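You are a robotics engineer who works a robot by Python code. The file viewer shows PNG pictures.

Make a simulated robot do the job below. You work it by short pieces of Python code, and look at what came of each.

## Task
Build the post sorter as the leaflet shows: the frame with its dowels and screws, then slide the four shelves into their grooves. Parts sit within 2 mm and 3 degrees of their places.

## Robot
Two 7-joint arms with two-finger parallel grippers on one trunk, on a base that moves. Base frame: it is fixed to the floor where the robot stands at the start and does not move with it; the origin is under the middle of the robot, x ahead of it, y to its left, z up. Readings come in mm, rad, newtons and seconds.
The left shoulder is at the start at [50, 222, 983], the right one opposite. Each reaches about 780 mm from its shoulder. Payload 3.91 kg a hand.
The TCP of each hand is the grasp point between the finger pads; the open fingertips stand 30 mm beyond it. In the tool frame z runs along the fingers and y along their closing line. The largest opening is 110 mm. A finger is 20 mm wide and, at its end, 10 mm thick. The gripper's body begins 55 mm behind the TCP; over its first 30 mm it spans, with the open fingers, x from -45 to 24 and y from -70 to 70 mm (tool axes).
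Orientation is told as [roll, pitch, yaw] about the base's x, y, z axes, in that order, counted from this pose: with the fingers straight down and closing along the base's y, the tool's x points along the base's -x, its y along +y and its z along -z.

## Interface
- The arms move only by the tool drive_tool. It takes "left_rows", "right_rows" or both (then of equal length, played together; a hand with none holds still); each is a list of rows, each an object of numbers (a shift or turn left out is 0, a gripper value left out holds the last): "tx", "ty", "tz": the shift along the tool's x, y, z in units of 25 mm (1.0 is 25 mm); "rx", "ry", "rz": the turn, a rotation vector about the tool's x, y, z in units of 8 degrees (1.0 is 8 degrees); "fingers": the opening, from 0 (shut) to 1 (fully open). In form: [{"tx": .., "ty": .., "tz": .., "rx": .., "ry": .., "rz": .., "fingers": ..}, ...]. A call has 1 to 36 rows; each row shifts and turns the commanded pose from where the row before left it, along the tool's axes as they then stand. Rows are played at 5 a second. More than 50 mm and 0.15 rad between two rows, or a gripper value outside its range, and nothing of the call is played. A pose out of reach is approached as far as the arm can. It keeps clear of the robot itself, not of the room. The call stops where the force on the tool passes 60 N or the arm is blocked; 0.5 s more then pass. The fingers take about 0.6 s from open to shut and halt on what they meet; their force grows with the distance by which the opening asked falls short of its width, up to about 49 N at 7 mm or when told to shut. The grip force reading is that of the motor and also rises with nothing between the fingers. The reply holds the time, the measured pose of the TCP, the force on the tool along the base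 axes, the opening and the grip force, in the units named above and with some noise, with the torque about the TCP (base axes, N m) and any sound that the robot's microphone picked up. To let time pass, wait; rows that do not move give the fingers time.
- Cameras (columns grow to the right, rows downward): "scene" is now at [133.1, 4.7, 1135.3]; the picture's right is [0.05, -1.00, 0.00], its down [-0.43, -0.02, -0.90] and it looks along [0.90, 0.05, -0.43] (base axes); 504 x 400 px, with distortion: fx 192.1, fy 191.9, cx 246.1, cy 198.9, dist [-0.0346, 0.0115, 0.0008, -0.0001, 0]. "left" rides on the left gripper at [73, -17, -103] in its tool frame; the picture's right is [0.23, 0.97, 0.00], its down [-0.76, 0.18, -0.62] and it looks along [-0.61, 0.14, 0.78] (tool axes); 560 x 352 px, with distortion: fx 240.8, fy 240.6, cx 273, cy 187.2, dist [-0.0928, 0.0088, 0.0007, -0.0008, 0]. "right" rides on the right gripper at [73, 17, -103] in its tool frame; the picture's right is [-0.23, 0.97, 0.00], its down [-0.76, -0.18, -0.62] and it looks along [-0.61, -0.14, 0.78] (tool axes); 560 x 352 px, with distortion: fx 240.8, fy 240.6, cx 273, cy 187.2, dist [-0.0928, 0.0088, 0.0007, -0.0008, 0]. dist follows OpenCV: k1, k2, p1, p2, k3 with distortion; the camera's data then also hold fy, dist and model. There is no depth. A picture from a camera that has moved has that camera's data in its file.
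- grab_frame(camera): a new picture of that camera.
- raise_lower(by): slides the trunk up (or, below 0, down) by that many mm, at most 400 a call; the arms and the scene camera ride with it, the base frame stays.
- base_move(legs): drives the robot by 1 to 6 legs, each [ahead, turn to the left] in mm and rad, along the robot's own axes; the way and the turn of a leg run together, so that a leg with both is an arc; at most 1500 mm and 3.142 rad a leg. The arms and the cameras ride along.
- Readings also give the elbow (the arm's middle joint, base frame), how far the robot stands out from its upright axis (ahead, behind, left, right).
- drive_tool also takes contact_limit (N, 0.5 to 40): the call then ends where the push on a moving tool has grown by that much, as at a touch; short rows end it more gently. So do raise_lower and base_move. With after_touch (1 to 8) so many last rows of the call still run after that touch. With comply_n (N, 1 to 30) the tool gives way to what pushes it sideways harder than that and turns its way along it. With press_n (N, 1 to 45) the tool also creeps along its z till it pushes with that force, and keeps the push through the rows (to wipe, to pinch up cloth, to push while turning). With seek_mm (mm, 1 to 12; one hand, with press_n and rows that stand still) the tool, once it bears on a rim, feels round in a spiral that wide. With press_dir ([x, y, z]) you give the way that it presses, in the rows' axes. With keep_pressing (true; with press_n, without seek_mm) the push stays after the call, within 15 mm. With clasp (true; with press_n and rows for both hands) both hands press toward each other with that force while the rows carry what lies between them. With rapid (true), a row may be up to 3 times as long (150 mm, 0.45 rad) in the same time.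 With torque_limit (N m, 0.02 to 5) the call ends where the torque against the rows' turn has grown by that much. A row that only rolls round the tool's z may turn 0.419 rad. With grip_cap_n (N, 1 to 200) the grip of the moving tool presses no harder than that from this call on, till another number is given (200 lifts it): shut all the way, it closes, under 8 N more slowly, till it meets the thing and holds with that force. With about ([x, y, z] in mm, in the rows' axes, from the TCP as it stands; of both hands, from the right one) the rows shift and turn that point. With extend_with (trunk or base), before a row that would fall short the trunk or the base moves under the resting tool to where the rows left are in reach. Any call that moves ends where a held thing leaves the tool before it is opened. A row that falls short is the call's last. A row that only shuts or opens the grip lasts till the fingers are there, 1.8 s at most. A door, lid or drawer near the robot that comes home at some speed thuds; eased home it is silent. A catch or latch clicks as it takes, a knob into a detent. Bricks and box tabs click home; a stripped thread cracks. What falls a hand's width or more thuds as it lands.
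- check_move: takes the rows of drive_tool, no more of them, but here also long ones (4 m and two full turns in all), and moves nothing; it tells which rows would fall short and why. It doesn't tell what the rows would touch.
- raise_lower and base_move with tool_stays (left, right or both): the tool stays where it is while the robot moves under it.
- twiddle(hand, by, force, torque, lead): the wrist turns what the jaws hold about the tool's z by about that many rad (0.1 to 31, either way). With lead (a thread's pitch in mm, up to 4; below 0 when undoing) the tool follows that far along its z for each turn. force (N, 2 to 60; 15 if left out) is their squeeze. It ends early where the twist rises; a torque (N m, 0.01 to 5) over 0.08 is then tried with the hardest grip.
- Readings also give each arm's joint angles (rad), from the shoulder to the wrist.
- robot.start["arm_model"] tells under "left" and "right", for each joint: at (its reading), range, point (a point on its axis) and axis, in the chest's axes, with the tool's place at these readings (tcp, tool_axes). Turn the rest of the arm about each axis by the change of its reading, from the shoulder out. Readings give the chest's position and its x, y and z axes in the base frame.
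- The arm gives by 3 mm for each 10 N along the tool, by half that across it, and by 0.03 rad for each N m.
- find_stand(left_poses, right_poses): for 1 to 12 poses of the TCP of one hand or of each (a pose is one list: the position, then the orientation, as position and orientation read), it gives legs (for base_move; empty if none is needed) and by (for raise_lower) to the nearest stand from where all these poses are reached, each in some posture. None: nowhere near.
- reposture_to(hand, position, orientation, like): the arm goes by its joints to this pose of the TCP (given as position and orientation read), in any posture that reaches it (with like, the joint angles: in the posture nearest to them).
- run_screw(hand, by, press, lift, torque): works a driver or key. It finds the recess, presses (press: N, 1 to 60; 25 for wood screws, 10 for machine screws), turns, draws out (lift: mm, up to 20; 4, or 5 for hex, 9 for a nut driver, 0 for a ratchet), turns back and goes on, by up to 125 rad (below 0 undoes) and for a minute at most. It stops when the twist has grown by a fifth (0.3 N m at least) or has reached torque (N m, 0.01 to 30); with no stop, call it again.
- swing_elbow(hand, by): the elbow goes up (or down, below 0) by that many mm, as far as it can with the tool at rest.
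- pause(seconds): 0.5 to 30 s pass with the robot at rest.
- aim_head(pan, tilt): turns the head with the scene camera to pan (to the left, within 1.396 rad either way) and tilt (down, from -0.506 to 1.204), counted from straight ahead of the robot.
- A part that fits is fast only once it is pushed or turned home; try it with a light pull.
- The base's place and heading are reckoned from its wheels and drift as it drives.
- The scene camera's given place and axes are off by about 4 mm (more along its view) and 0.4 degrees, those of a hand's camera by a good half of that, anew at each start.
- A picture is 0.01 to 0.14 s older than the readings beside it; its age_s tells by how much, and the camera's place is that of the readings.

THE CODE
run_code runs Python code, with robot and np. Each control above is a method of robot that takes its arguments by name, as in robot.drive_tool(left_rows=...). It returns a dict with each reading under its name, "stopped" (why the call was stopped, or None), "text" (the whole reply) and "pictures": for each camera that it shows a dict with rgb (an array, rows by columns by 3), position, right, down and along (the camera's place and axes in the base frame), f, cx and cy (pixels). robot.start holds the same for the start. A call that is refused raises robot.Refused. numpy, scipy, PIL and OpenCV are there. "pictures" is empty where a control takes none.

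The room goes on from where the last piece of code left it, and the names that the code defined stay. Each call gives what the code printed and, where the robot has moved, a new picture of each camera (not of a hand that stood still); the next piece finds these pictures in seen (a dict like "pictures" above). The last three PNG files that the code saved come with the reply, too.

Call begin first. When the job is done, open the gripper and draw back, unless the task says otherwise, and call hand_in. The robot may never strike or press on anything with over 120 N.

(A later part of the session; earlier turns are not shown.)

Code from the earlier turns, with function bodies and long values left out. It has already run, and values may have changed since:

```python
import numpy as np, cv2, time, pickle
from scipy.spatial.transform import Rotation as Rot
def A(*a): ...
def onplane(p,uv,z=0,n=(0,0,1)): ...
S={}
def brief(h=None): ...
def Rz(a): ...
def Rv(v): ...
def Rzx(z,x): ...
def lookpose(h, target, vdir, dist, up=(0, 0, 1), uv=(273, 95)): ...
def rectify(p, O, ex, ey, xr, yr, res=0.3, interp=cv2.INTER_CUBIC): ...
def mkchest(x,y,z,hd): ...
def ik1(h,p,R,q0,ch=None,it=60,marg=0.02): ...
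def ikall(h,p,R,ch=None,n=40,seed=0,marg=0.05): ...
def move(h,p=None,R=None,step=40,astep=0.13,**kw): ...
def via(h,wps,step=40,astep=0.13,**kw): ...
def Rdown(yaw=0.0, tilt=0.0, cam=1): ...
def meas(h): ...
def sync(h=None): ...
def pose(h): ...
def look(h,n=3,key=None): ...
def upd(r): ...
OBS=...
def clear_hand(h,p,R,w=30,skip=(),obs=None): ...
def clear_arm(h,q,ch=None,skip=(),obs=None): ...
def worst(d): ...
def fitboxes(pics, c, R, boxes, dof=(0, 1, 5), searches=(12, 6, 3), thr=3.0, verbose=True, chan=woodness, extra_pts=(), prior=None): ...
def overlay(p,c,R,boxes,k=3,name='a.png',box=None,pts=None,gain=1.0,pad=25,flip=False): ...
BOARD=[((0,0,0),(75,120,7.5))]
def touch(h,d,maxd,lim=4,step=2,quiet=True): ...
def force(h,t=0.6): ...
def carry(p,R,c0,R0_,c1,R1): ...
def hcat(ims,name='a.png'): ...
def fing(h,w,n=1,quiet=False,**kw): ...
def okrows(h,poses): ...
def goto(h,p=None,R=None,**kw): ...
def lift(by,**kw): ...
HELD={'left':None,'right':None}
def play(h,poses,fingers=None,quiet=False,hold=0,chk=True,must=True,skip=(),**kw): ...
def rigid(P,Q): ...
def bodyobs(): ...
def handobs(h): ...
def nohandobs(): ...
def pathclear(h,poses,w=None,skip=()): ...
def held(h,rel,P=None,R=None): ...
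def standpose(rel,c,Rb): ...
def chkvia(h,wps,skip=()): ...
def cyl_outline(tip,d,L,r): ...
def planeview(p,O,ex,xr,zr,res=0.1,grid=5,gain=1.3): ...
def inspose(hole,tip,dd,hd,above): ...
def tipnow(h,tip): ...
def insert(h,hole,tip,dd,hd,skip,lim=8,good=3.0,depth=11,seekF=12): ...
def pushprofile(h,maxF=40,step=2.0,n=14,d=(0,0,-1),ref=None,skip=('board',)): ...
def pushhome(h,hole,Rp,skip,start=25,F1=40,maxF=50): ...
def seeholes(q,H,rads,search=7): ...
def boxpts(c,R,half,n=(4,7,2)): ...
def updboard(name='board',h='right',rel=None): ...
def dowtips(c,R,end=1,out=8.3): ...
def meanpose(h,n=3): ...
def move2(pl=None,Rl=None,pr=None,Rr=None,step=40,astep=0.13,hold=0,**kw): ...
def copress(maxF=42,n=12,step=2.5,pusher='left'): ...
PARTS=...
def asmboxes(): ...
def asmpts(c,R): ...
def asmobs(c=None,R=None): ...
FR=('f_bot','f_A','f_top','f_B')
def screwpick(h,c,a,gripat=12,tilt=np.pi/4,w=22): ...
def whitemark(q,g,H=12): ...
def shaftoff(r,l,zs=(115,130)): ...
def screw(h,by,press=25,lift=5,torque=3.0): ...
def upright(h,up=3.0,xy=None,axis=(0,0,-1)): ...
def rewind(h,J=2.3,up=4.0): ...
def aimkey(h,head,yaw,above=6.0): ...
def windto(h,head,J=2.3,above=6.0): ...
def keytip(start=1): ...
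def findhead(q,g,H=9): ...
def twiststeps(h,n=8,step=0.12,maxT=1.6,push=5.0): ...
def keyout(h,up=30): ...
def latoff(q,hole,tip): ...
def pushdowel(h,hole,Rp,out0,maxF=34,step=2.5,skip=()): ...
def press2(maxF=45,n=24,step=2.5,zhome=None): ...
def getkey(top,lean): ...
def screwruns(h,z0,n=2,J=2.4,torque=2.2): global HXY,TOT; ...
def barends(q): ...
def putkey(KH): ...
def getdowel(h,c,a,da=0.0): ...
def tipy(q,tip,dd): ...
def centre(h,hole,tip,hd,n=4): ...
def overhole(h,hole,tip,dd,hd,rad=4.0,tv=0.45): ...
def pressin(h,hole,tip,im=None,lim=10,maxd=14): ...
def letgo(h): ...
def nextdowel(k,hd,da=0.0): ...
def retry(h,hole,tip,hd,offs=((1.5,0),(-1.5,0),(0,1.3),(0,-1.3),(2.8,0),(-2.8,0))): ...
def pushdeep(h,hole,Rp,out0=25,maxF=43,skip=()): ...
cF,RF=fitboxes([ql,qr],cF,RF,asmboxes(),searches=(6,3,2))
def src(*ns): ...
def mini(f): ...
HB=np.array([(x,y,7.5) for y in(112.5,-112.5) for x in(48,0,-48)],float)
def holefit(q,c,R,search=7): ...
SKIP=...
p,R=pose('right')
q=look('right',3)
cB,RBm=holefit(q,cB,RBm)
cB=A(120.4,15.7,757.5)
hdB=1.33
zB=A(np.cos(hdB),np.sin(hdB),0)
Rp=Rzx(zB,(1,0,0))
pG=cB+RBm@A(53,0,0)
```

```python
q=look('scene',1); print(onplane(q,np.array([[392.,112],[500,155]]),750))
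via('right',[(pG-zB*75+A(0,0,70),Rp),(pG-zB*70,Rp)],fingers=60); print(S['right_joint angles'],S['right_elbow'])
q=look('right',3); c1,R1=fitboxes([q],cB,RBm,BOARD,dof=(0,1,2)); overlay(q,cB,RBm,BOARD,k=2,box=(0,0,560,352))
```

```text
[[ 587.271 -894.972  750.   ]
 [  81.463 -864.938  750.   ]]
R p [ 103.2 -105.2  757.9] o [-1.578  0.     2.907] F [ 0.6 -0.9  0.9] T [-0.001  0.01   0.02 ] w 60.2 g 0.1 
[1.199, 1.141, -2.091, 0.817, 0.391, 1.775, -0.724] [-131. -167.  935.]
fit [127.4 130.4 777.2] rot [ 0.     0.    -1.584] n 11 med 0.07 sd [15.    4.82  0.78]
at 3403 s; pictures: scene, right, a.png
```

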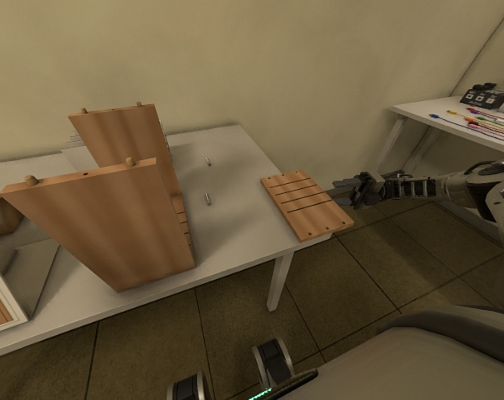

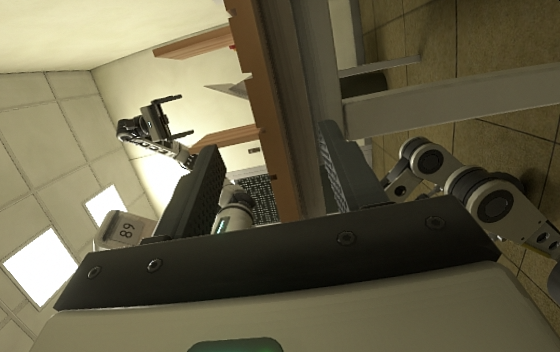

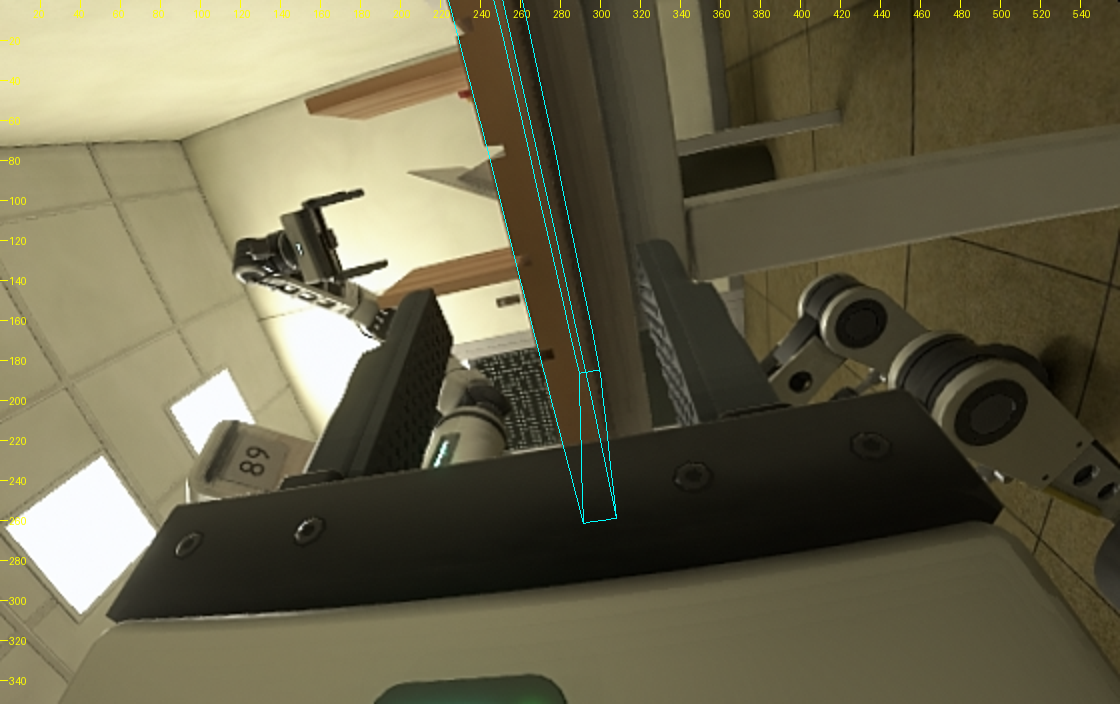

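```python
move('right',pG+A(0,0,0.3),step=8,skip=('B','table'),fingers=42,contact_limit=6); 
fing('right',22,2,quiet=True); fing('right',0,3,grip_cap_n=15); fing('right',0,3,grip_cap_n=200)
P,Rm=meanpose('right',2); relB=(Rm.T@(cB-P),Rm.T@RBm); print(relB[0].round(1))
OBS.pop('B'); HELD['right']=boxpts(relB[0],relB[1],(75,120,7.5))
p,R=pose('right'); move('right',p+A(0,0,25),step=5,skip=('table',)); print(force('right'))
```

```text
R p [119.7 -36.  757.1] o [-1.573 -0.001  2.907] F [1.2 0.6 0.2] T [0. 0. 0.] w 42.1 g 0.0 
R p [119.6 -36.  757.1] o [-1.573  0.     2.907] F [ 0.2 -0.9 -0.5] T [-0.07  -0.007  0.01 ] w 14.7 g 14.4 
R p [119.6 -36.  757.2] o [-1.571  0.     2.907] F [-0.3  0.4  0.9] T [-0.022  0.018 -0.04 ] w 14.6 g 49.0 
[-11.2  -0.3  50.5]
R p [119.8 -37.4 783. ] o [-1.568 -0.001  2.907] F [-0.4  0.1 -3.1] T [-0.212  0.009 -0.02 ] w 14.6 g 49.2 
(array([-0.1,  0.8, -2.8]), array([-0.214,  0.028,  0.01 ]))
at 3413 s; pictures: scene, right
```

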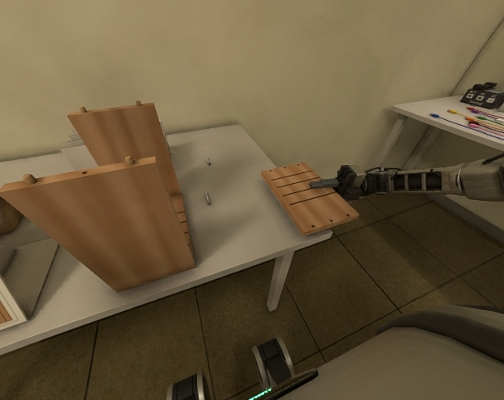

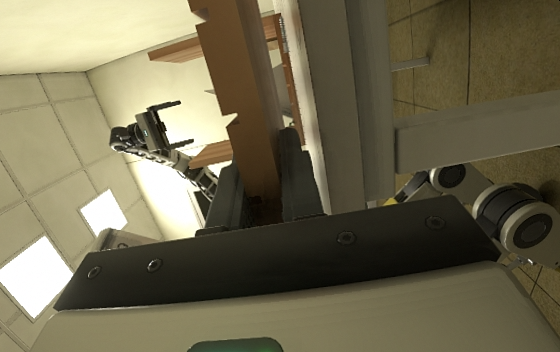

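```python
p,R=pose('right'); move('right',p+A(0,40,70),quiet=True,skip=('table',)); lift(80)
move('right',A(130,110,1010),Rzx((0,1,0),(1,0,0))); print(S['right_joint angles'],S['right_elbow'])
RBf=RF@np.array([[1,0,0],[0,0,-1],[0,1,0]],float); print(RF,RBf)
RBt=Rv(A(0,np.pi,0))@Rz(-np.pi/2); print(RBt.round(2))
cBt=A(145.5,400.6,1012.5); pT,RT=standpose(relB,cBt,RBt); print(pT,RT.round(2))
p0,Ra=pose('right')
for s in(1,-1):
    P=[(p0,Ra@Rz(s*np.pi*(i+1)/10)) for i in range(10)]; print(s,okrows('right',P)[1][:300],pathclear('right',P))
for cz in(1000,1075,1145): print(cz,[(round(m,2),q_.round(1).tolist()) for m,q_,e in ikall('right',pT,RT,mkchest(-304,319,cz,0),n=20)[:3]])
```

```text
chest [-303.5  321.1 1077.1]
R p [ 129.   110.1 1011.7] o [-1.575  0.005  3.133] F [-0.2 -0.4 -4.9] T [-0.189 -0.019  0.05 ] w 14.6 g 49.3 
[1.682, 1.21, -1.943, 1.648, 0.145, 1.159, -0.3] [-133. -175. 1088.]
[[ 0.001  0.    -1.   ]
 [ 1.     0.     0.001]
 [ 0.    -1.     0.   ]] [[ 0.001 -1.     0.   ]
 [ 1.     0.001  0.   ]
 [ 0.     0.     1.   ]]
[[-0. -1.  0.]
 [-1.  0.  0.]
 [-0. -0. -1.]]
[ 145.633  348.894 1012.8  ] [[-0.98 -0.   -0.22]
 [-0.22  0.    0.98]
 [ 0.    1.   -0.  ]]
1 every row is in reach (('held:f_top', 65.7, 8), ('table', 234.0, 0))
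-1 every row is in reach (('held:f_top', 65.7, 9), ('table', 222.0, 9))
1000 [(0.56, [1.0, 0.3, -0.6, 1.5, -1.1, 1.2, -2.4]), (0.54, [0.9, 0.1, -0.4, 1.5, 1.9, -1.4, 0.8]), (0.49, [0.9, 0.1, -0.3, 1.5, 1.8, -1.4, 0.8])]
1075 [(0.6, [0.9, 0.4, -0.8, 1.5, 2.3, -1.1, 0.4]), (0.55, [0.7, 0.2, -0.4, 1.5, 1.9, -1.4, 0.6]), (0.49, [0.7, 0.1, -0.3, 1.5, 1.8, -1.4, 0.6])]
1145 [(0.62, [0.7, 0.2, -0.5, 1.4, 2.0, -1.3, 0.4]), (0.42, [0.6, 0.0, -0.2, 1.4, 1.7, -1.5, 0.4]), (0.36, [0.9, 0.5, -1.0, 1.4, 2.5, -1.0, 0.1])]
at 3418 s; pictures: scene, right, left
```

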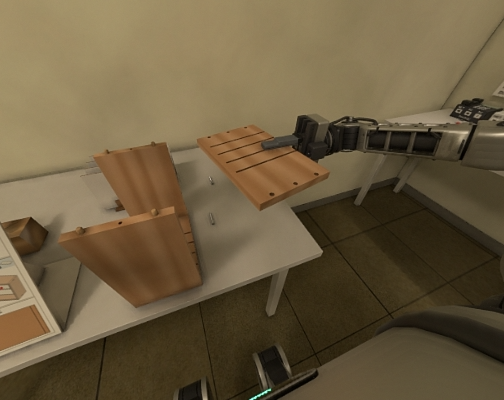

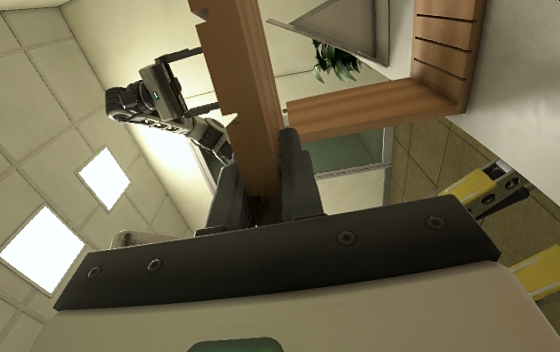

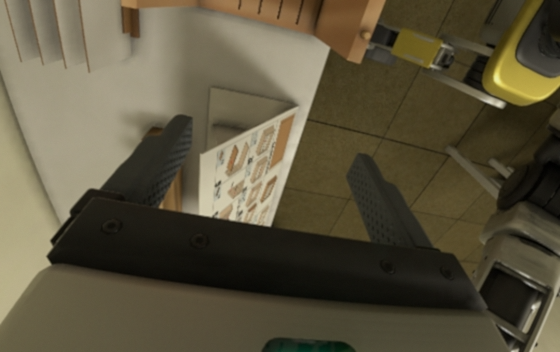

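```python
r=upd(robot.swing_elbow(hand='right',by=-200)); sync('right'); print(S['right_joint angles'],S['right_elbow'],r['stopped'])
p0,Ra=pose('right'); P=[(p0,Ra@Rz(-np.pi*(i+1)/20)) for i in range(20)]
play('right',P); print(S['right_joint angles'],S['right_elbow'])
chkvia('right',[(A(140,130,1050),None),(pT+A(0,0,35),RT)])
```

```text
[0.482, 0.693, -0.058, 1.648, -0.88, 1.475, 0.501] [-134.  -93.  884.] None
R p [ 127.7  109.1 1011.6] o [ 1.575 -0.001 -0.005] F [ 0.2 -0.1 -4.1] T [-0.177  0.062 -0.01 ] w 14.6 g 48.9 
[0.501, 0.415, 0.202, 1.649, -1.133, 1.721, -2.485] [-109.  -30.  849.]
8 (('held:d2', 25.3, 6), ('table', 72.0, 5)) every row is in reach
at 3425 s; pictures: scene, right
```

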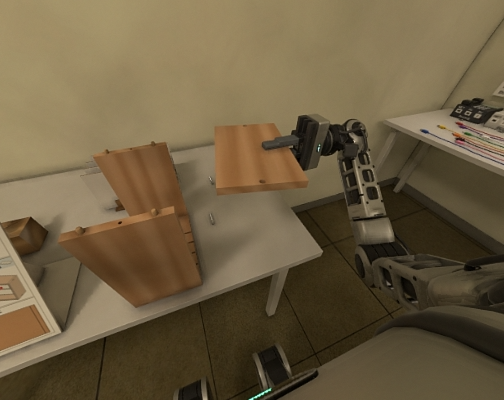

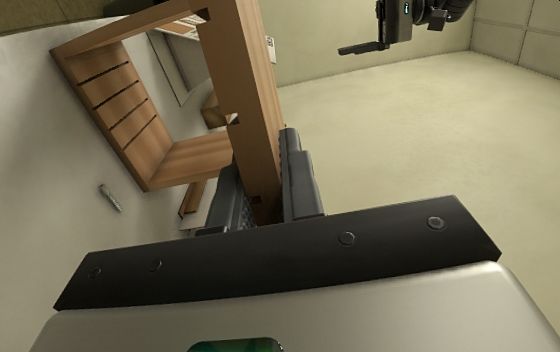

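```python
via('right',[(A(140,130,1050),None),(pT+A(0,0,32),RT)]); print(S['right_joint angles'],S['right_elbow'])
c,Rb=held('right',relB); OBS['f_B']=(c,Rb,A(75,120,7.5)); print(c, S['left_joint angles'])
V1=lookpose('left',A(145,475,1012),(0,-1,-0.12),185,uv=(273,120))
V2=lookpose('left',A(25,440,1012),(1,-0.25,-0.1),170,uv=(273,120))
for V in(V1,V2):
    print(V[0].round(0),V[1].round(2)); chkvia('left',[V])
```

```text
R p [ 142.   348.5 1044.9] o [ 1.569 -0.002  0.226] F [ 0.5  0.4 -3.5] T [-0.172  0.013  0.03 ] w 14.6 g 48.8 
[0.75, 0.04, -0.269, 1.555, -1.372, 1.477, -2.45] [-37.  92. 876.]
[ 141.604  400.204 1044.542] [2.424, 0.668, -1.862, 1.489, -0.925, 1.883, -0.738]
[ 145.  532. 1048.] [[ 0.23  0.97 -0.  ]
 [ 0.48 -0.11 -0.87]
 [-0.85  0.2  -0.5 ]]
23 (('leaf', 3.8, 21), ('leaf', 92.1, 22)) every row is in reach
[ -17.  450. 1045.] [[-0.39  0.34  0.85]
 [ 0.33  0.92 -0.21]
 [-0.86  0.2  -0.48]]
18 (('f_B', -3.8, 13), ('f_B', 170.0, 17)) left hand would fall short: row 13, 14, 15, 16, 17, 18 (row 13: joint 4 at its end (1 is at the shoulder); short by 11.0 mm and 0.122 rad; the last pose is in reach with the trunk moved by -150.0 mm; with extend_with the robot loo
at 3428 s; pictures: scene, right
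```

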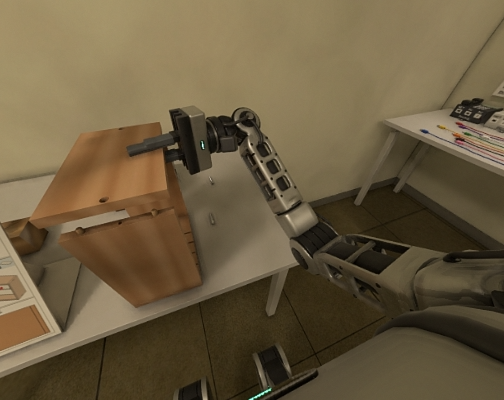

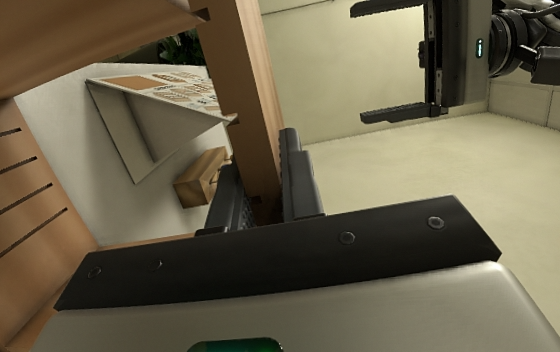

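```python
def vsearch(h,target,azs,els,dists,ups,uvs=((273,110),),minc=15,skip=()):
    bodyobs(); nohandobs(); handobs('left' if h=='right' else 'right'); out=[]; q0=A(S[h+'_joint angles'])
    for az in azs:
      for el in els:
        for d in dists:
          for up in ups:
            for uv in uvs:
              vd=A(np.cos(az)*np.cos(el),np.sin(az)*np.cos(el),-np.sin(el)); p,R=lookpose(h,target,vd,d,up=up,uv=uv)
              k,v=worst(clear_hand(h,p,R,S[h+'_grip_width'],set(skip)))
              if v<minc: continue
              q,ok=ik1(h,p,R,q0,marg=0.08)
              if not ok: continue
              k2,v2=worst(clear_arm(h,q,skip={'head'}|set(skip)))
              if v2<25: continue
              out.append((az,el,d,up,uv,k,v,k2,v2,p,R,q))
    for i,o in enumerate(out): print(i,o[:9],o[11].round(1))
    return out
o1=vsearch('left',A(145,475,1012),(-1.57,-1.3,-1.0,-0.6),(0.15,0.3,0.45),(170,220),((0,0,1),))
```

```text
0 (-1.57, 0.3, 220, (0, 0, 1), (273, 110), 'leaf', 40.8, 'leaf', 138.4) [ 2.5  1.  -2.5  1.6 -0.2  1.3  1.5]
1 (-1.57, 0.45, 220, (0, 0, 1), (273, 110), 'f_B', 43.8, 'leaf', 170.6) [ 2.5  0.9 -2.5  1.6 -0.3  1.3  1.6]
at 3428 s; pictures: none, as the robot has not moved
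```

```python
fing('left',10,1,quiet=True)
o=o1[0]; chkvia('left',[(A(140,560,1150),o[10]),(o[9],o[10])])
via('left',[(A(140,560,1150),o[10]),(o[9],o[10])]); print(S['left_joint angles'])
r=upd(robot.swing_elbow(hand='right',by=50)); sync('right'); print(S['right_joint angles'],S['right_elbow'])
move('right',pT+A(0,0,18),RT,step=5,skip=FR+('d0','d1','d2','d3'))
qa=look('left',3); c,Rb=held('right',relB); OBS['f_B']=(c,Rb,A(75,120,7.5))
cU,RU=fitboxes([qa],cF,RF,asmboxes(),dof=(0,1,5)); cb,Rbb=fitboxes([qa],c,Rb,BOARD,dof=(0,1,2,3,4,5),searches=(5,3)); print(c.round(1),Rot.from_matrix(Rb).as_euler('xyz').round(4))
a=overlay(qa,cU,RU,asmboxes(),k=2,box=(0,0,560,352),name='a.png'); overlay(qa,cb,Rbb,BOARD,k=3,name='b.png')
```

```text
25 (('leaf', 40.8, 24), ('leaf', 138.3, 24)) every row is in reach
L p [ 143.1  558.9 1073.2] o [ 0.286 -0.878 -1.932] F [ 0.4 -0.3  1.4] T [ 0.011 -0.009  0.03 ] w 9.5 g 0.0 
[2.267, 1.103, -2.15, 1.566, -0.419, 1.304, 1.637]
[0.915, 0.354, -0.677, 1.553, -0.969, 1.143, -2.595] [-20.   4. 920.]
R p [ 147.4  349.  1029.7] o [1.573 0.007 0.226] F [ 0.5 -0.4 -3.6] T [-0.241 -0.004  0.01 ] w 14.6 g 49.4 
fit [257.1 401.7 885. ] rot [-1.571 -0.     1.57 ] n 39 med 0.11 sd [0.09 0.2  0.13]
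fit [ 146.1  402.5 1030.3] rot [ 3.133 -0.004 -1.571] n 41 med 0.12 sd [0.15 0.26 0.08 0.13 0.09 0.51]
[ 147.   400.8 1029.4] [ 3.134  0.001 -1.566]
at 3437 s; pictures: scene, right, left, a.png, b.png
```

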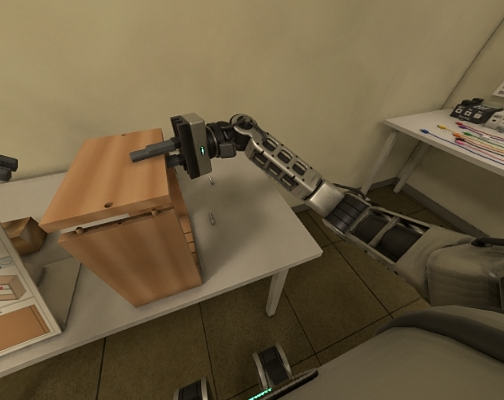

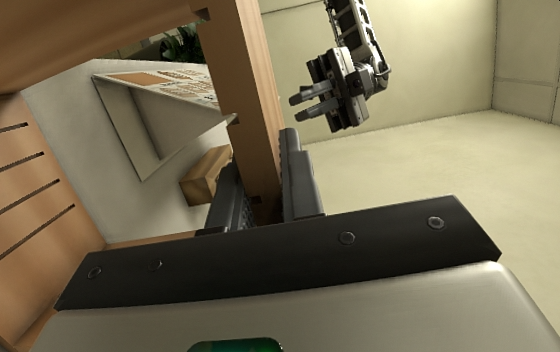

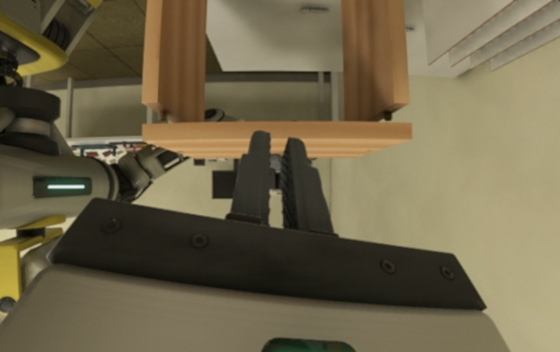

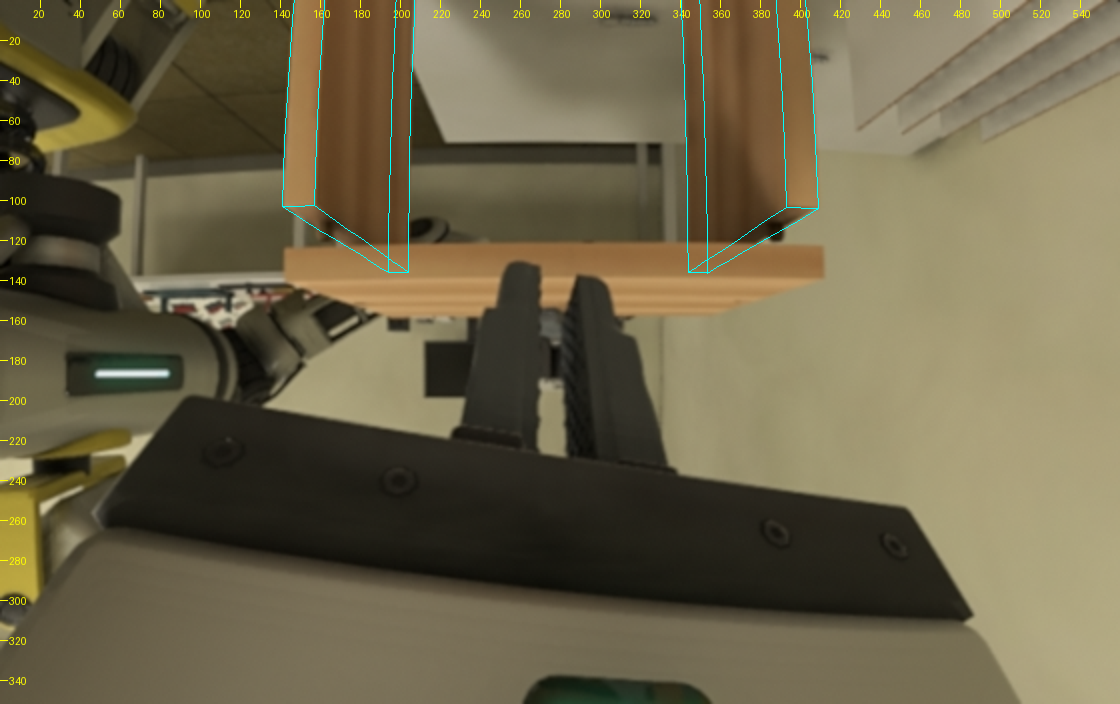

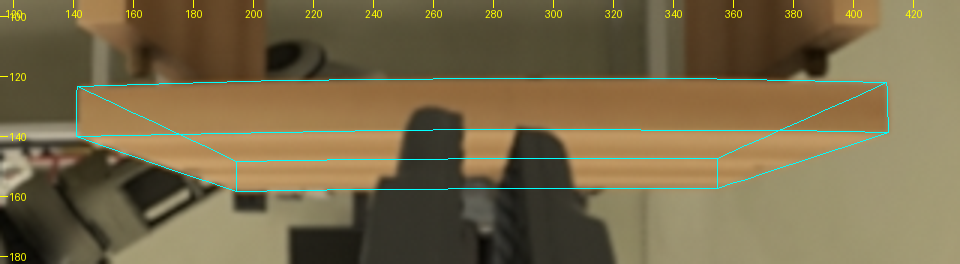

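```python
VA=pose('left')
o2=vsearch('left',A(145,475,1012),(-1.57,),(0.9,1.1,1.25),(190,230),((0,-1,0),(0,1,0)),uvs=((273,110),(273,70)))
```

```text
0 (-1.57, 0.9, 190, (0, -1, 0), (273, 110), 'f_B', 21.4, 'f_B', 202.6) [ 2.4  0.7 -2.2  1.6 -0.7  1.4  2. ]
1 (-1.57, 0.9, 190, (0, -1, 0), (273, 70), 'f_B', 31.3, 'f_B', 212.6) [ 2.4  0.7 -2.2  1.6 -0.6  1.3  2. ]
2 (-1.57, 0.9, 190, (0, 1, 0), (273, 110), 'leaf', 21.2, 'leaf', 91.0) [ 1.8  1.2 -1.7  1.6 -0.5  1.3 -1.5]
3 (-1.57, 0.9, 190, (0, 1, 0), (273, 70), 'leaf', 24.9, 'leaf', 106.8) [ 1.8  1.2 -1.7  1.6 -0.7  1.3 -1.4]
4 (-1.57, 0.9, 230, (0, -1, 0), (273, 110), 'f_B', 58.1, 'f_B', 214.6) [ 2.5  0.7 -2.2  1.5 -0.7  1.5  2. ]
5 (-1.57, 0.9, 230, (0, -1, 0), (273, 70), 'f_B', 68.6, 'f_B', 215.5) [ 2.5  0.8 -2.2  1.5 -0.6  1.5  1.9]
6 (-1.57, 0.9, 230, (0, 1, 0), (273, 110), 'leaf', 52.0, 'leaf', 121.4) [ 1.9  1.2 -1.6  1.5 -0.5  1.4 -1.4]
7 (-1.57, 0.9, 230, (0, 1, 0), (273, 70), 'leaf', 53.5, 'leaf', 136.5) [ 1.9  1.2 -1.6  1.5 -0.6  1.5 -1.4]
8 (-1.57, 1.1, 190, (0, -1, 0), (273, 110), 'f_B', 19.9, 'f_B', 201.8) [ 2.5  0.5 -2.2  1.6 -0.8  1.4  2.1]
9 (-1.57, 1.1, 190, (0, -1, 0), (273, 70), 'f_B', 30.8, 'f_B', 207.8) [ 2.5  0.6 -2.2  1.5 -0.7  1.4  2.1]
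10 (-1.57, 1.1, 190, (0, 1, 0), (273, 110), 'f_B', 30.0, 'leaf', 132.6) [ 1.9  1.1 -1.6  1.6 -0.7  1.3 -1.3]
11 (-1.57, 1.1, 190, (0, 1, 0), (273, 70), 'f_B', 48.5, 'leaf', 149.3) [ 2.3  1.  -2.1  1.6  2.5 -1.3  1.8]
12 (-1.57, 1.1, 230, (0, -1, 0), (273, 110), 'f_B', 57.1, 'f_B', 209.7) [ 2.5  0.6 -2.2  1.5 -0.7  1.6  2. ]
13 (-1.57, 1.1, 230, (0, -1, 0), (273, 70), 'f_B', 67.3, 'f_B', 210.5) [ 2.5  0.6 -2.2  1.5 -0.7  1.5  2. ]
14 (-1.57, 1.1, 230, (0, 1, 0), (273, 110), 'f_B', 64.7, 'leaf', 163.3) [ 1.9  1.1 -1.6  1.5 -0.7  1.4 -1.3]
15 (-1.57, 1.1, 230, (0, 1, 0), (273, 70), 'leaf', 72.6, 'leaf', 183.2) [ 2.3  1.  -2.1  1.5  2.5 -1.4  1.8]
16 (-1.57, 1.25, 190, (0, -1, 0), (273, 110), 'f_B', 18.9, 'rightfing', 197.5) [ 2.5  0.4 -2.2  1.5 -0.8  1.5  2.1]
17 (-1.57, 1.25, 190, (0, -1, 0), (273, 70), 'f_B', 29.2, 'f_B', 203.9) [ 2.5  0.5 -2.2  1.5 -0.7  1.5  2.1]
18 (-1.57, 1.25, 190, (0, 1, 0), (273, 110), 'f_B', 26.6, 'leaf', 157.1) [ 1.9  1.  -1.6  1.6 -0.8  1.4 -1.2]
19 (-1.57, 1.25, 190, (0, 1, 0), (273, 70), 'f_B', 44.8, 'leaf', 176.6) [ 2.4  0.9 -2.2  1.6  2.5 -1.3  1.8]
20 (-1.57, 1.25, 230, (0, -1, 0), (273, 110), 'f_B', 56.8, 'f_B', 205.7) [ 2.5  0.4 -2.2  1.4 -0.8  1.6  2.1]
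21 (-1.57, 1.25, 230, (0, -1, 0), (273, 70), 'f_B', 67.1, 'f_B', 206.5) [ 2.5  0.5 -2.2  1.4 -0.7  1.6  2.1]
22 (-1.57, 1.25, 230, (0, 1, 0), (273, 110), 'f_B', 62.2, 'leaf', 186.3) [ 2.   1.  -1.6  1.5 -0.8  1.5 -1.2]
at 3437 s; pictures: none, as the robot has not moved
```

```python
o=o2[9]; VB=(o[9],o[10]); via('left',[(A(143,540,1110),None),VB],quiet=True)
qb=look('left',3)
cU,RU=fitboxes([qa,qb],cU,RU,asmboxes(),dof=(0,1,5),searches=(5,3)); cb,Rbb=fitboxes([qa,qb],cb,Rbb,BOARD,dof=(0,1,2,3,4,5),searches=(5,3))
def berr(cU,RU,cb,Rbb):
    ct=cU+RU@A(PARTS['B'][0]); Rt=RU@RF.T@Rz(0.0005)@RBt
    e=[(cb+Rbb@h)-(ct+Rt@h) for h in HB[[0,2,3,5]]]; print('hole errors',np.round(e,1).tolist()); return ct,Rt
ct,Rt=berr(cU,RU,cb,Rbb)
c1,R1=fitboxes([qb],cU,RU,asmboxes(),dof=(0,1,5),searches=(3,)); c2,R2=fitboxes([qb],cb,Rbb,BOARD,dof=(0,1,5),searches=(3,)); berr(c1,R1,c2,R2)
overlay(qb,cU,RU,asmboxes(),k=2,box=(0,0,560,352),name='a.png'); overlay(qb,cb,Rbb,BOARD,k=2,name='b.png')
```

```text
fit [256.8 401.6 885. ] rot [-1.571  0.     1.576] n 61 med 0.29 sd [0.14 0.18 0.18]
fit [ 146.6  401.4 1030.4] rot [ 3.133 -0.007 -1.563] n 64 med 0.22 sd [0.14 0.11 0.08 0.13 0.11 0.17]
hole errors [[2.3, 0.1, 19.2], [2.1, 0.1, 18.5], [2.3, 0.5, 17.3], [2.1, 0.5, 16.7]]
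fit [256.  402.8 885. ] rot [-1.571  0.     1.588] n 23 med 0.06 sd [0.37 0.44 0.38]
fit [ 146.7  401.3 1030.4] rot [ 3.133 -0.007 -1.563] n 23 med 0.25 sd [0.14 0.11 0.15]
hole errors [[2.6, 1.6, 19.2], [3.7, 1.6, 18.5], [2.7, -0.9, 17.3], [3.7, -0.9, 16.7]]
at 3440 s; pictures: scene, left, a.png, b.png
```

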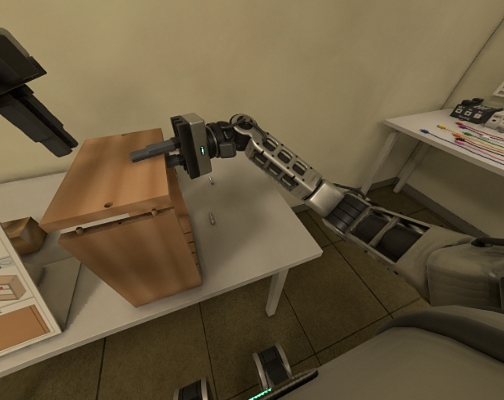

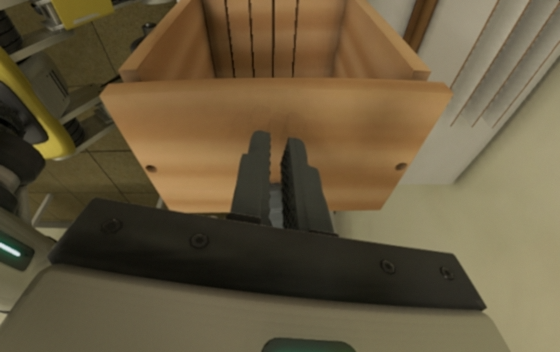

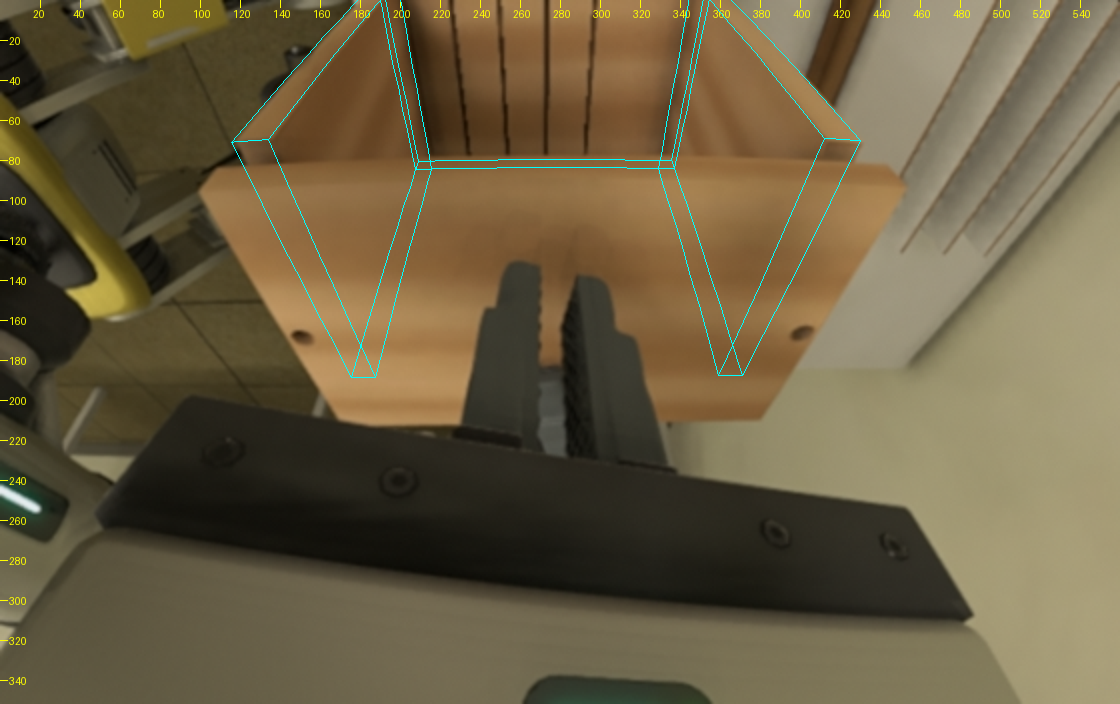

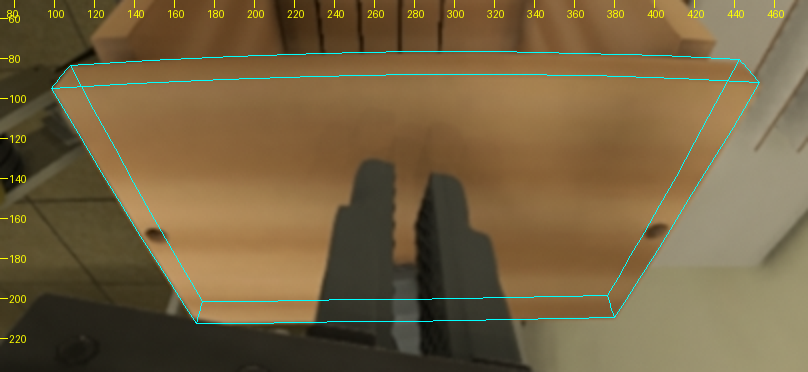

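```python
DS=FR+('d0','d1','d2','d3')
def bcorr(cb,Rbb,ct,Rt,gap,gain=1.0):
    p,R=pose('right'); P,Rm=meas('right'); p1,R1=carry(P,Rm,cb,Rbb,ct+A(0,0,gap),Rt)
    move('right',p+(p1-P)*gain,Rv(Rot.from_matrix(R1@Rm.T).as_rotvec()*gain)@R,step=3,skip=DS,quiet=True,hold=1)
bcorr(cb,Rbb,ct,Rt,11)
qb=look('left',3); via('left',[(A(143,545,1105),None),VA],quiet=True); qa=look('left',3)
cb=ct+A(0,0,11); Rbb=Rt
cU,RU=fitboxes([qa,qb],cU,RU,asmboxes(),dof=(0,1,5),searches=(5,3)); cb,Rbb=fitboxes([qa,qb],cb,Rbb,BOARD,dof=(0,1,2,3,4,5),searches=(5,3)); ct,Rt=berr(cU,RU,cb,Rbb)
c1,R1=fitboxes([qa],cU,RU,asmboxes(),dof=(0,1,5),searches=(3,)); c2,R2=fitboxes([qa],cb,Rbb,BOARD,dof=(0,1,2,4,5),searches=(3,)); berr(c1,R1,c2,R2)
a=planeview(qa,A(0,476.5,0),(1,0,0),(10,60),(985,1040),res=0.12); b=planeview(qa,A(0,476.5,0),(1,0,0),(230,280),(985,1040),res=0.12); hcat([a,b]); brief('right')
```

```text
fit [256.4 400.9 885. ] rot [-1.571  0.     1.573] n 62 med 0.35 sd [0.09 0.21 0.15]
fit [ 146.1  399.6 1024. ] rot [-3.141  0.004 -1.572] n 67 med 0.21 sd [0.16 0.11 0.08 0.12 0.12 0.17]
hole errors [[2.0, -0.6, 11.2], [2.4, -0.6, 11.5], [2.0, -1.6, 11.4], [2.4, -1.6, 11.7]]
fit [256.4 400.7 885. ] rot [-1.571  0.     1.568] n 38 med 0.14 sd [0.09 0.21 0.13]
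fit [ 144.8  399.7 1023.9] rot [-3.139  0.004 -1.577] n 41 med 0.11 sd [0.14 0.22 0.07 0.09 0.46]
hole errors [[0.7, -0.7, 10.9], [1.1, -0.7, 11.3], [0.7, -1.8, 11.5], [1.1, -1.8, 11.8]]
R p [ 145.8  348.7 1022.6] o [ 1.576 -0.007  0.22 ] F [-0.1 -0.5 -3.4] T [-0.2  -0.01  0.  ] w 14.6 g 48.6
at 3444 s; pictures: scene, right, left, a.png
```

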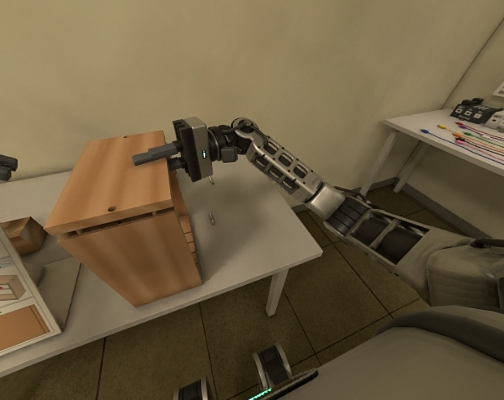

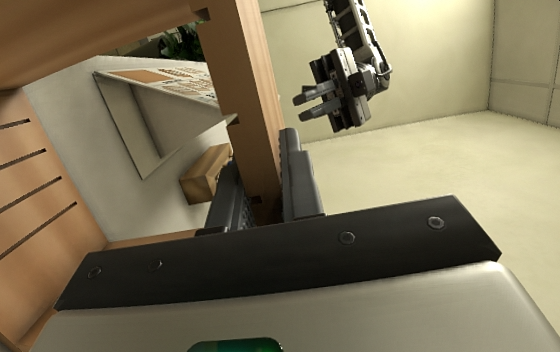

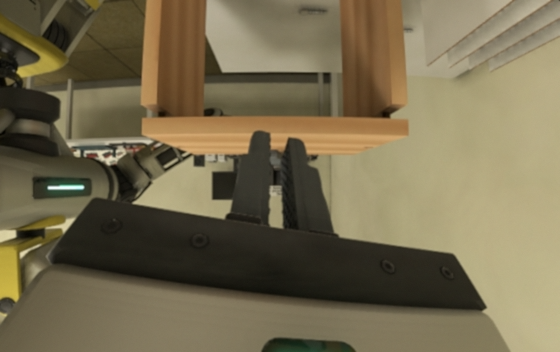

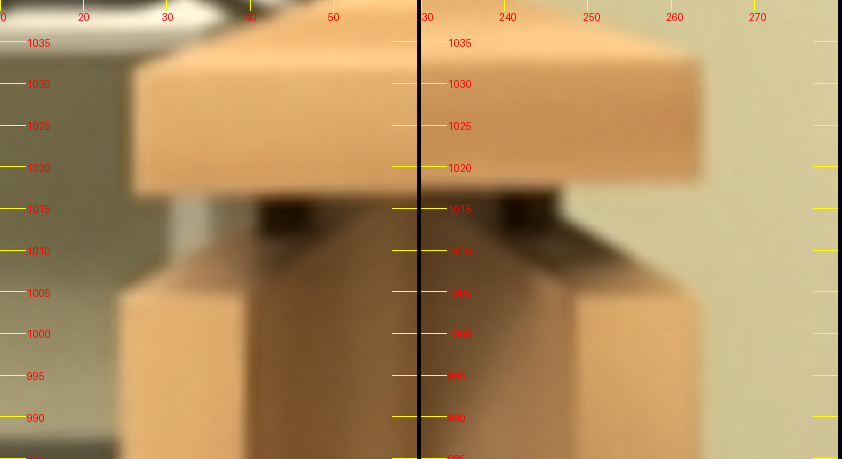

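```python
def edgex(q,u,z0,z1,sgn,v=476.0,H=5):
    im=rectify(q,A(0,v,0),(1,0,0),(0,0,1),(u-H,u+H+1e-6),(z0,z1),0.1).astype(float)
    w=((im[...,0]-im[...,1])/(im.sum(2)+60)).mean(0); w2=im.mean(0)
    a,b=w2[:15].mean(0),w2[-15:].mean(0); t=np.clip((w2-a)@(b-a)/((b-a)@(b-a)),0,1); return u+H-t.sum()*0.1
def gapview(zB,name='a.png',n=4):
    q=look('left',n); e=[edgex(q,25,zB+3,zB+12,1),edgex(q,25,992,1002,1),edgex(q,264,zB+3,zB+12,-1),edgex(q,264,992,1002,-1)]
    du=(e[0]-e[1]+e[2]-e[3])/2; dv=((e[2]-e[0])/(e[3]-e[1])-1)*(q['position'][1]-476); print(np.round(e,2),'du',round(du,2),'dv',round(dv,2))
    hcat([planeview(q,A(0,476,0),(1,0,0),(10,60),(985,1040),res=0.12),planeview(q,A(0,476,0),(1,0,0),(230,280),(985,1040),res=0.12)]); return du,dv
gapview(1017)
p,R=pose('right'); move('right',p+A(-0.8,1.3,-1),Rz(0.002)@R,skip=DS,hold=2); du,dv=gapview(1016)
```

```text
[ 25.52  23.87 264.   264.  ] du 0.82 dv -1.42
R p [ 144.8  349.1 1022.2] o [ 1.576 -0.007  0.22 ] F [ 0.  -0.2 -3.3] T [-0.183  0.022  0.02 ] w 14.6 g 48.8 
[ 23.18  23.86 263.69 264.01] du -0.51 dv 0.32
at 3446 s; pictures: scene, a.png
```

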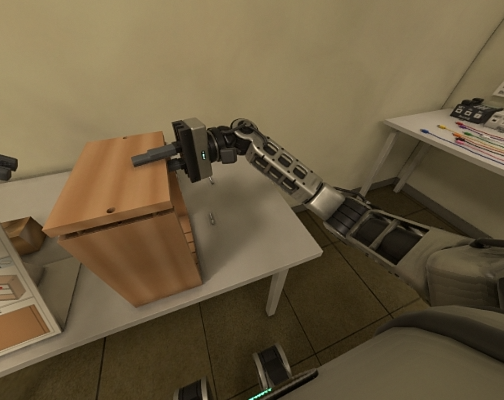

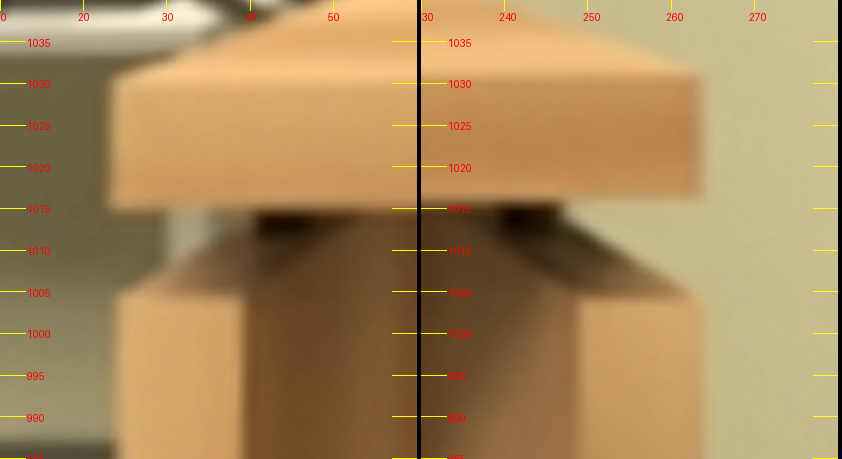

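```python
p,R=pose('right'); move('right',p+A(0.3,0,0),Rv(A(0,0.005,0))@R,skip=DS,quiet=True)
touch('right',(0,0,-1),9,9,step=1); print(force('right')); du,dv=gapview(1011)
```

```text
touch [ 145.7  349.6 1016.9] F [-0.2 -0.6  0.6] T [-0.216 -0.052 -0.05 ]
(array([-0.4,  0.3,  0.5]), array([-0.175, -0.058, -0.07 ]))
[ 23.79  23.91 264.04 264.07] du -0.07 dv 0.07
at 3450 s; pictures: scene, right, a.png
```

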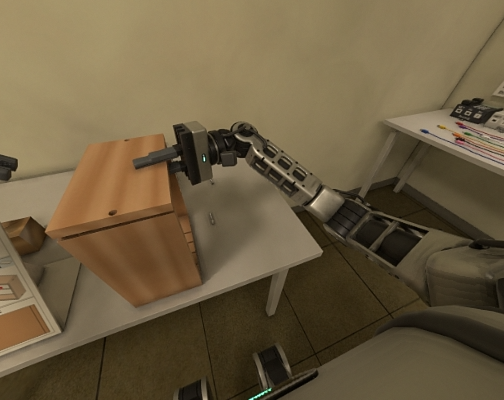

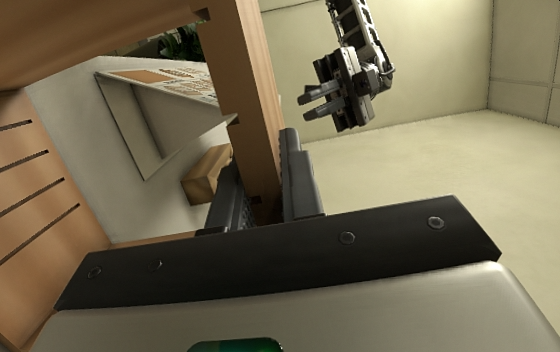

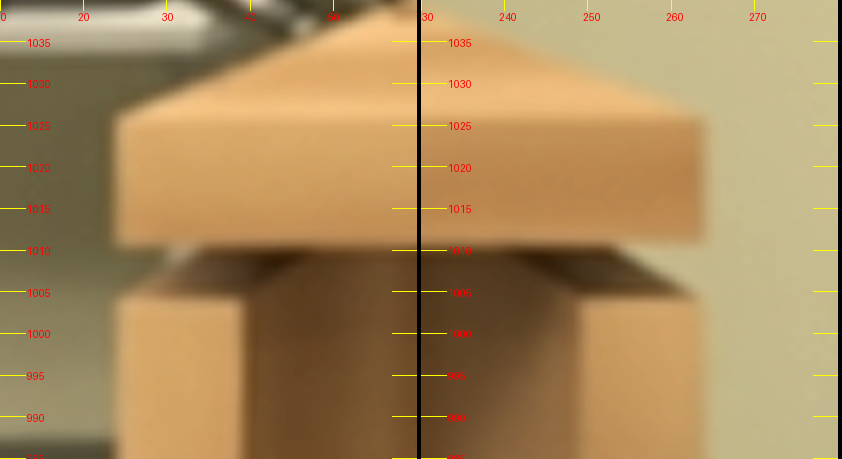

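```python
cF=A(256.6,401.0,885); RF=Rz(-0.0005)@RF; ASM=['bot','A','top','B']; asmobs(cF,RF); OBS['f_B']=(OBS['f_B'][0]+A(0,0,6),)+OBS['f_B'][1:]
for k in('d0','d1','d2','d3'): OBS.pop(k,None)
fing('right',45,2,quiet=True); HELD['right']=None
p,R=pose('right'); move('right',p-R[:,2]*40,step=10,skip=FR,quiet=True); move('right',A(150,230,1030),skip=FR,quiet=True)
move('left',A(140,540,1120),quiet=True); lift(100)
Rl=Rdown(0,0.0,1); chkvia('left',[(A(145,480,1150),Rl),(A(144,401,1075),Rl)]); print(S['left_joint angles'])
```

```text
chest [-304.5  318.7 1181. ]
16 (('f_B', 19.0, 15), ('rightfing', 130.5, 15)) every row is in reach
[2.285, 1.063, -2.033, 1.552, -0.431, 1.344, 1.768]
at 3457 s; pictures: scene, right, left
```

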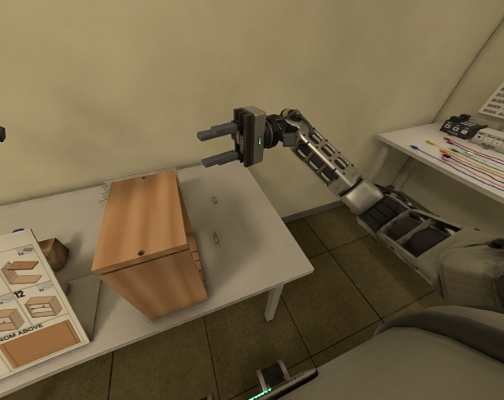

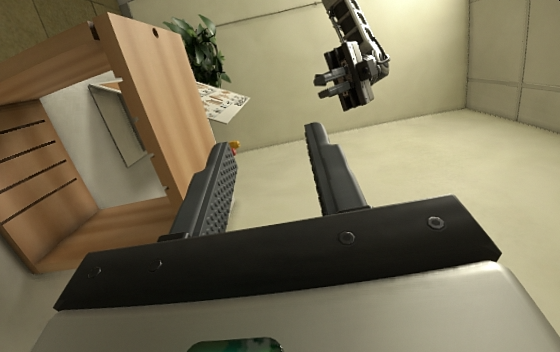

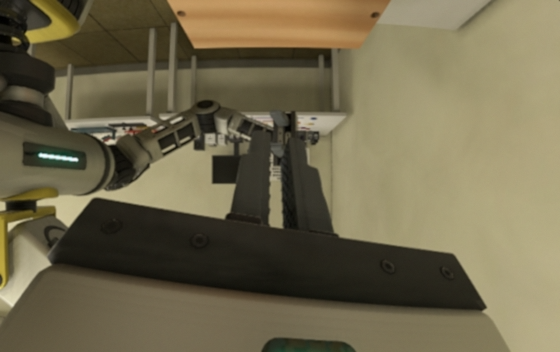

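```python
VR=lookpose('right',A(145,326,1008),(0,1,-0.05),205,up=(0,0,-1),uv=(273,100)); print(VR[0]); goto('right',*VR,fingers=100,quiet=True); print(S['right_joint angles'])
via('left',[(A(145,480,1150),Rl),(A(144,401,1070),Rl)],fingers=70,quiet=True); print(S['left_joint angles'])
def frontview(name='a.png',v=326):
    q=look('right',3); hcat([planeview(q,A(0,v,0),(1,0,0),(10,60),(985,1040),res=0.12),planeview(q,A(0,v,0),(1,0,0),(230,280),(985,1040),res=0.12)]); return q
SKIP|=set(FR)
touch('left',(0,0,-1),25,5,step=2)
for i in range(8):
    p,R=pose('left'); move('left',p+A(0,0,-2.5),quiet=True); F,T=force('left',0.5); print(S['left_position'],F,T)
    if F[2]>32: break
SKIP-=set(FR)
q=frontview()
```

```text
[145.085 240.724 974.029]
[0.483, 0.552, -0.665, 1.374, -0.532, 1.189, -1.988]
  tight: hand ('f_B', 14.0, 15) arm ('f_B', 196.0, 15)
[2.101, 0.41, -2.023, 1.655, -1.093, 1.332, 1.08]
touch [ 143.3  400.2 1054.5] F [-0.  -0.7  0.1] T [-0.011  0.009  0.02 ]
[ 143.3  400.3 1054.3] [ 0.5 -1.9  5.8] [0.195 0.06  0.01 ]
[ 143.3  400.3 1054.2] [-0.5 -1.6  7.4] [0.194 0.07  0.04 ]
[ 143.3  400.3 1054.1] [-0.1 -0.  14.7] [0.189 0.12  0.01 ]
[ 143.3  401.  1054.6] [-0.3  1.6 17.1] [ 0.238  0.135 -0.01 ]
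[ 143.2  401.1 1054.1] [ 0.9 -0.4 22. ] [0.215 0.163 0.   ]
[ 142.8  400.8 1053.7] [-0.5 -1.  24.6] [ 0.26   0.207 -0.01 ]
[ 142.9  400.8 1053.4] [-2.1  1.8 28.4] [ 0.299  0.221 -0.01 ]
[ 144.2  399.9 1052. ] [-0.9  0.5 32.2] [0.297 0.241 0.   ]
at 3474 s; pictures: scene, right, left, a.png
```

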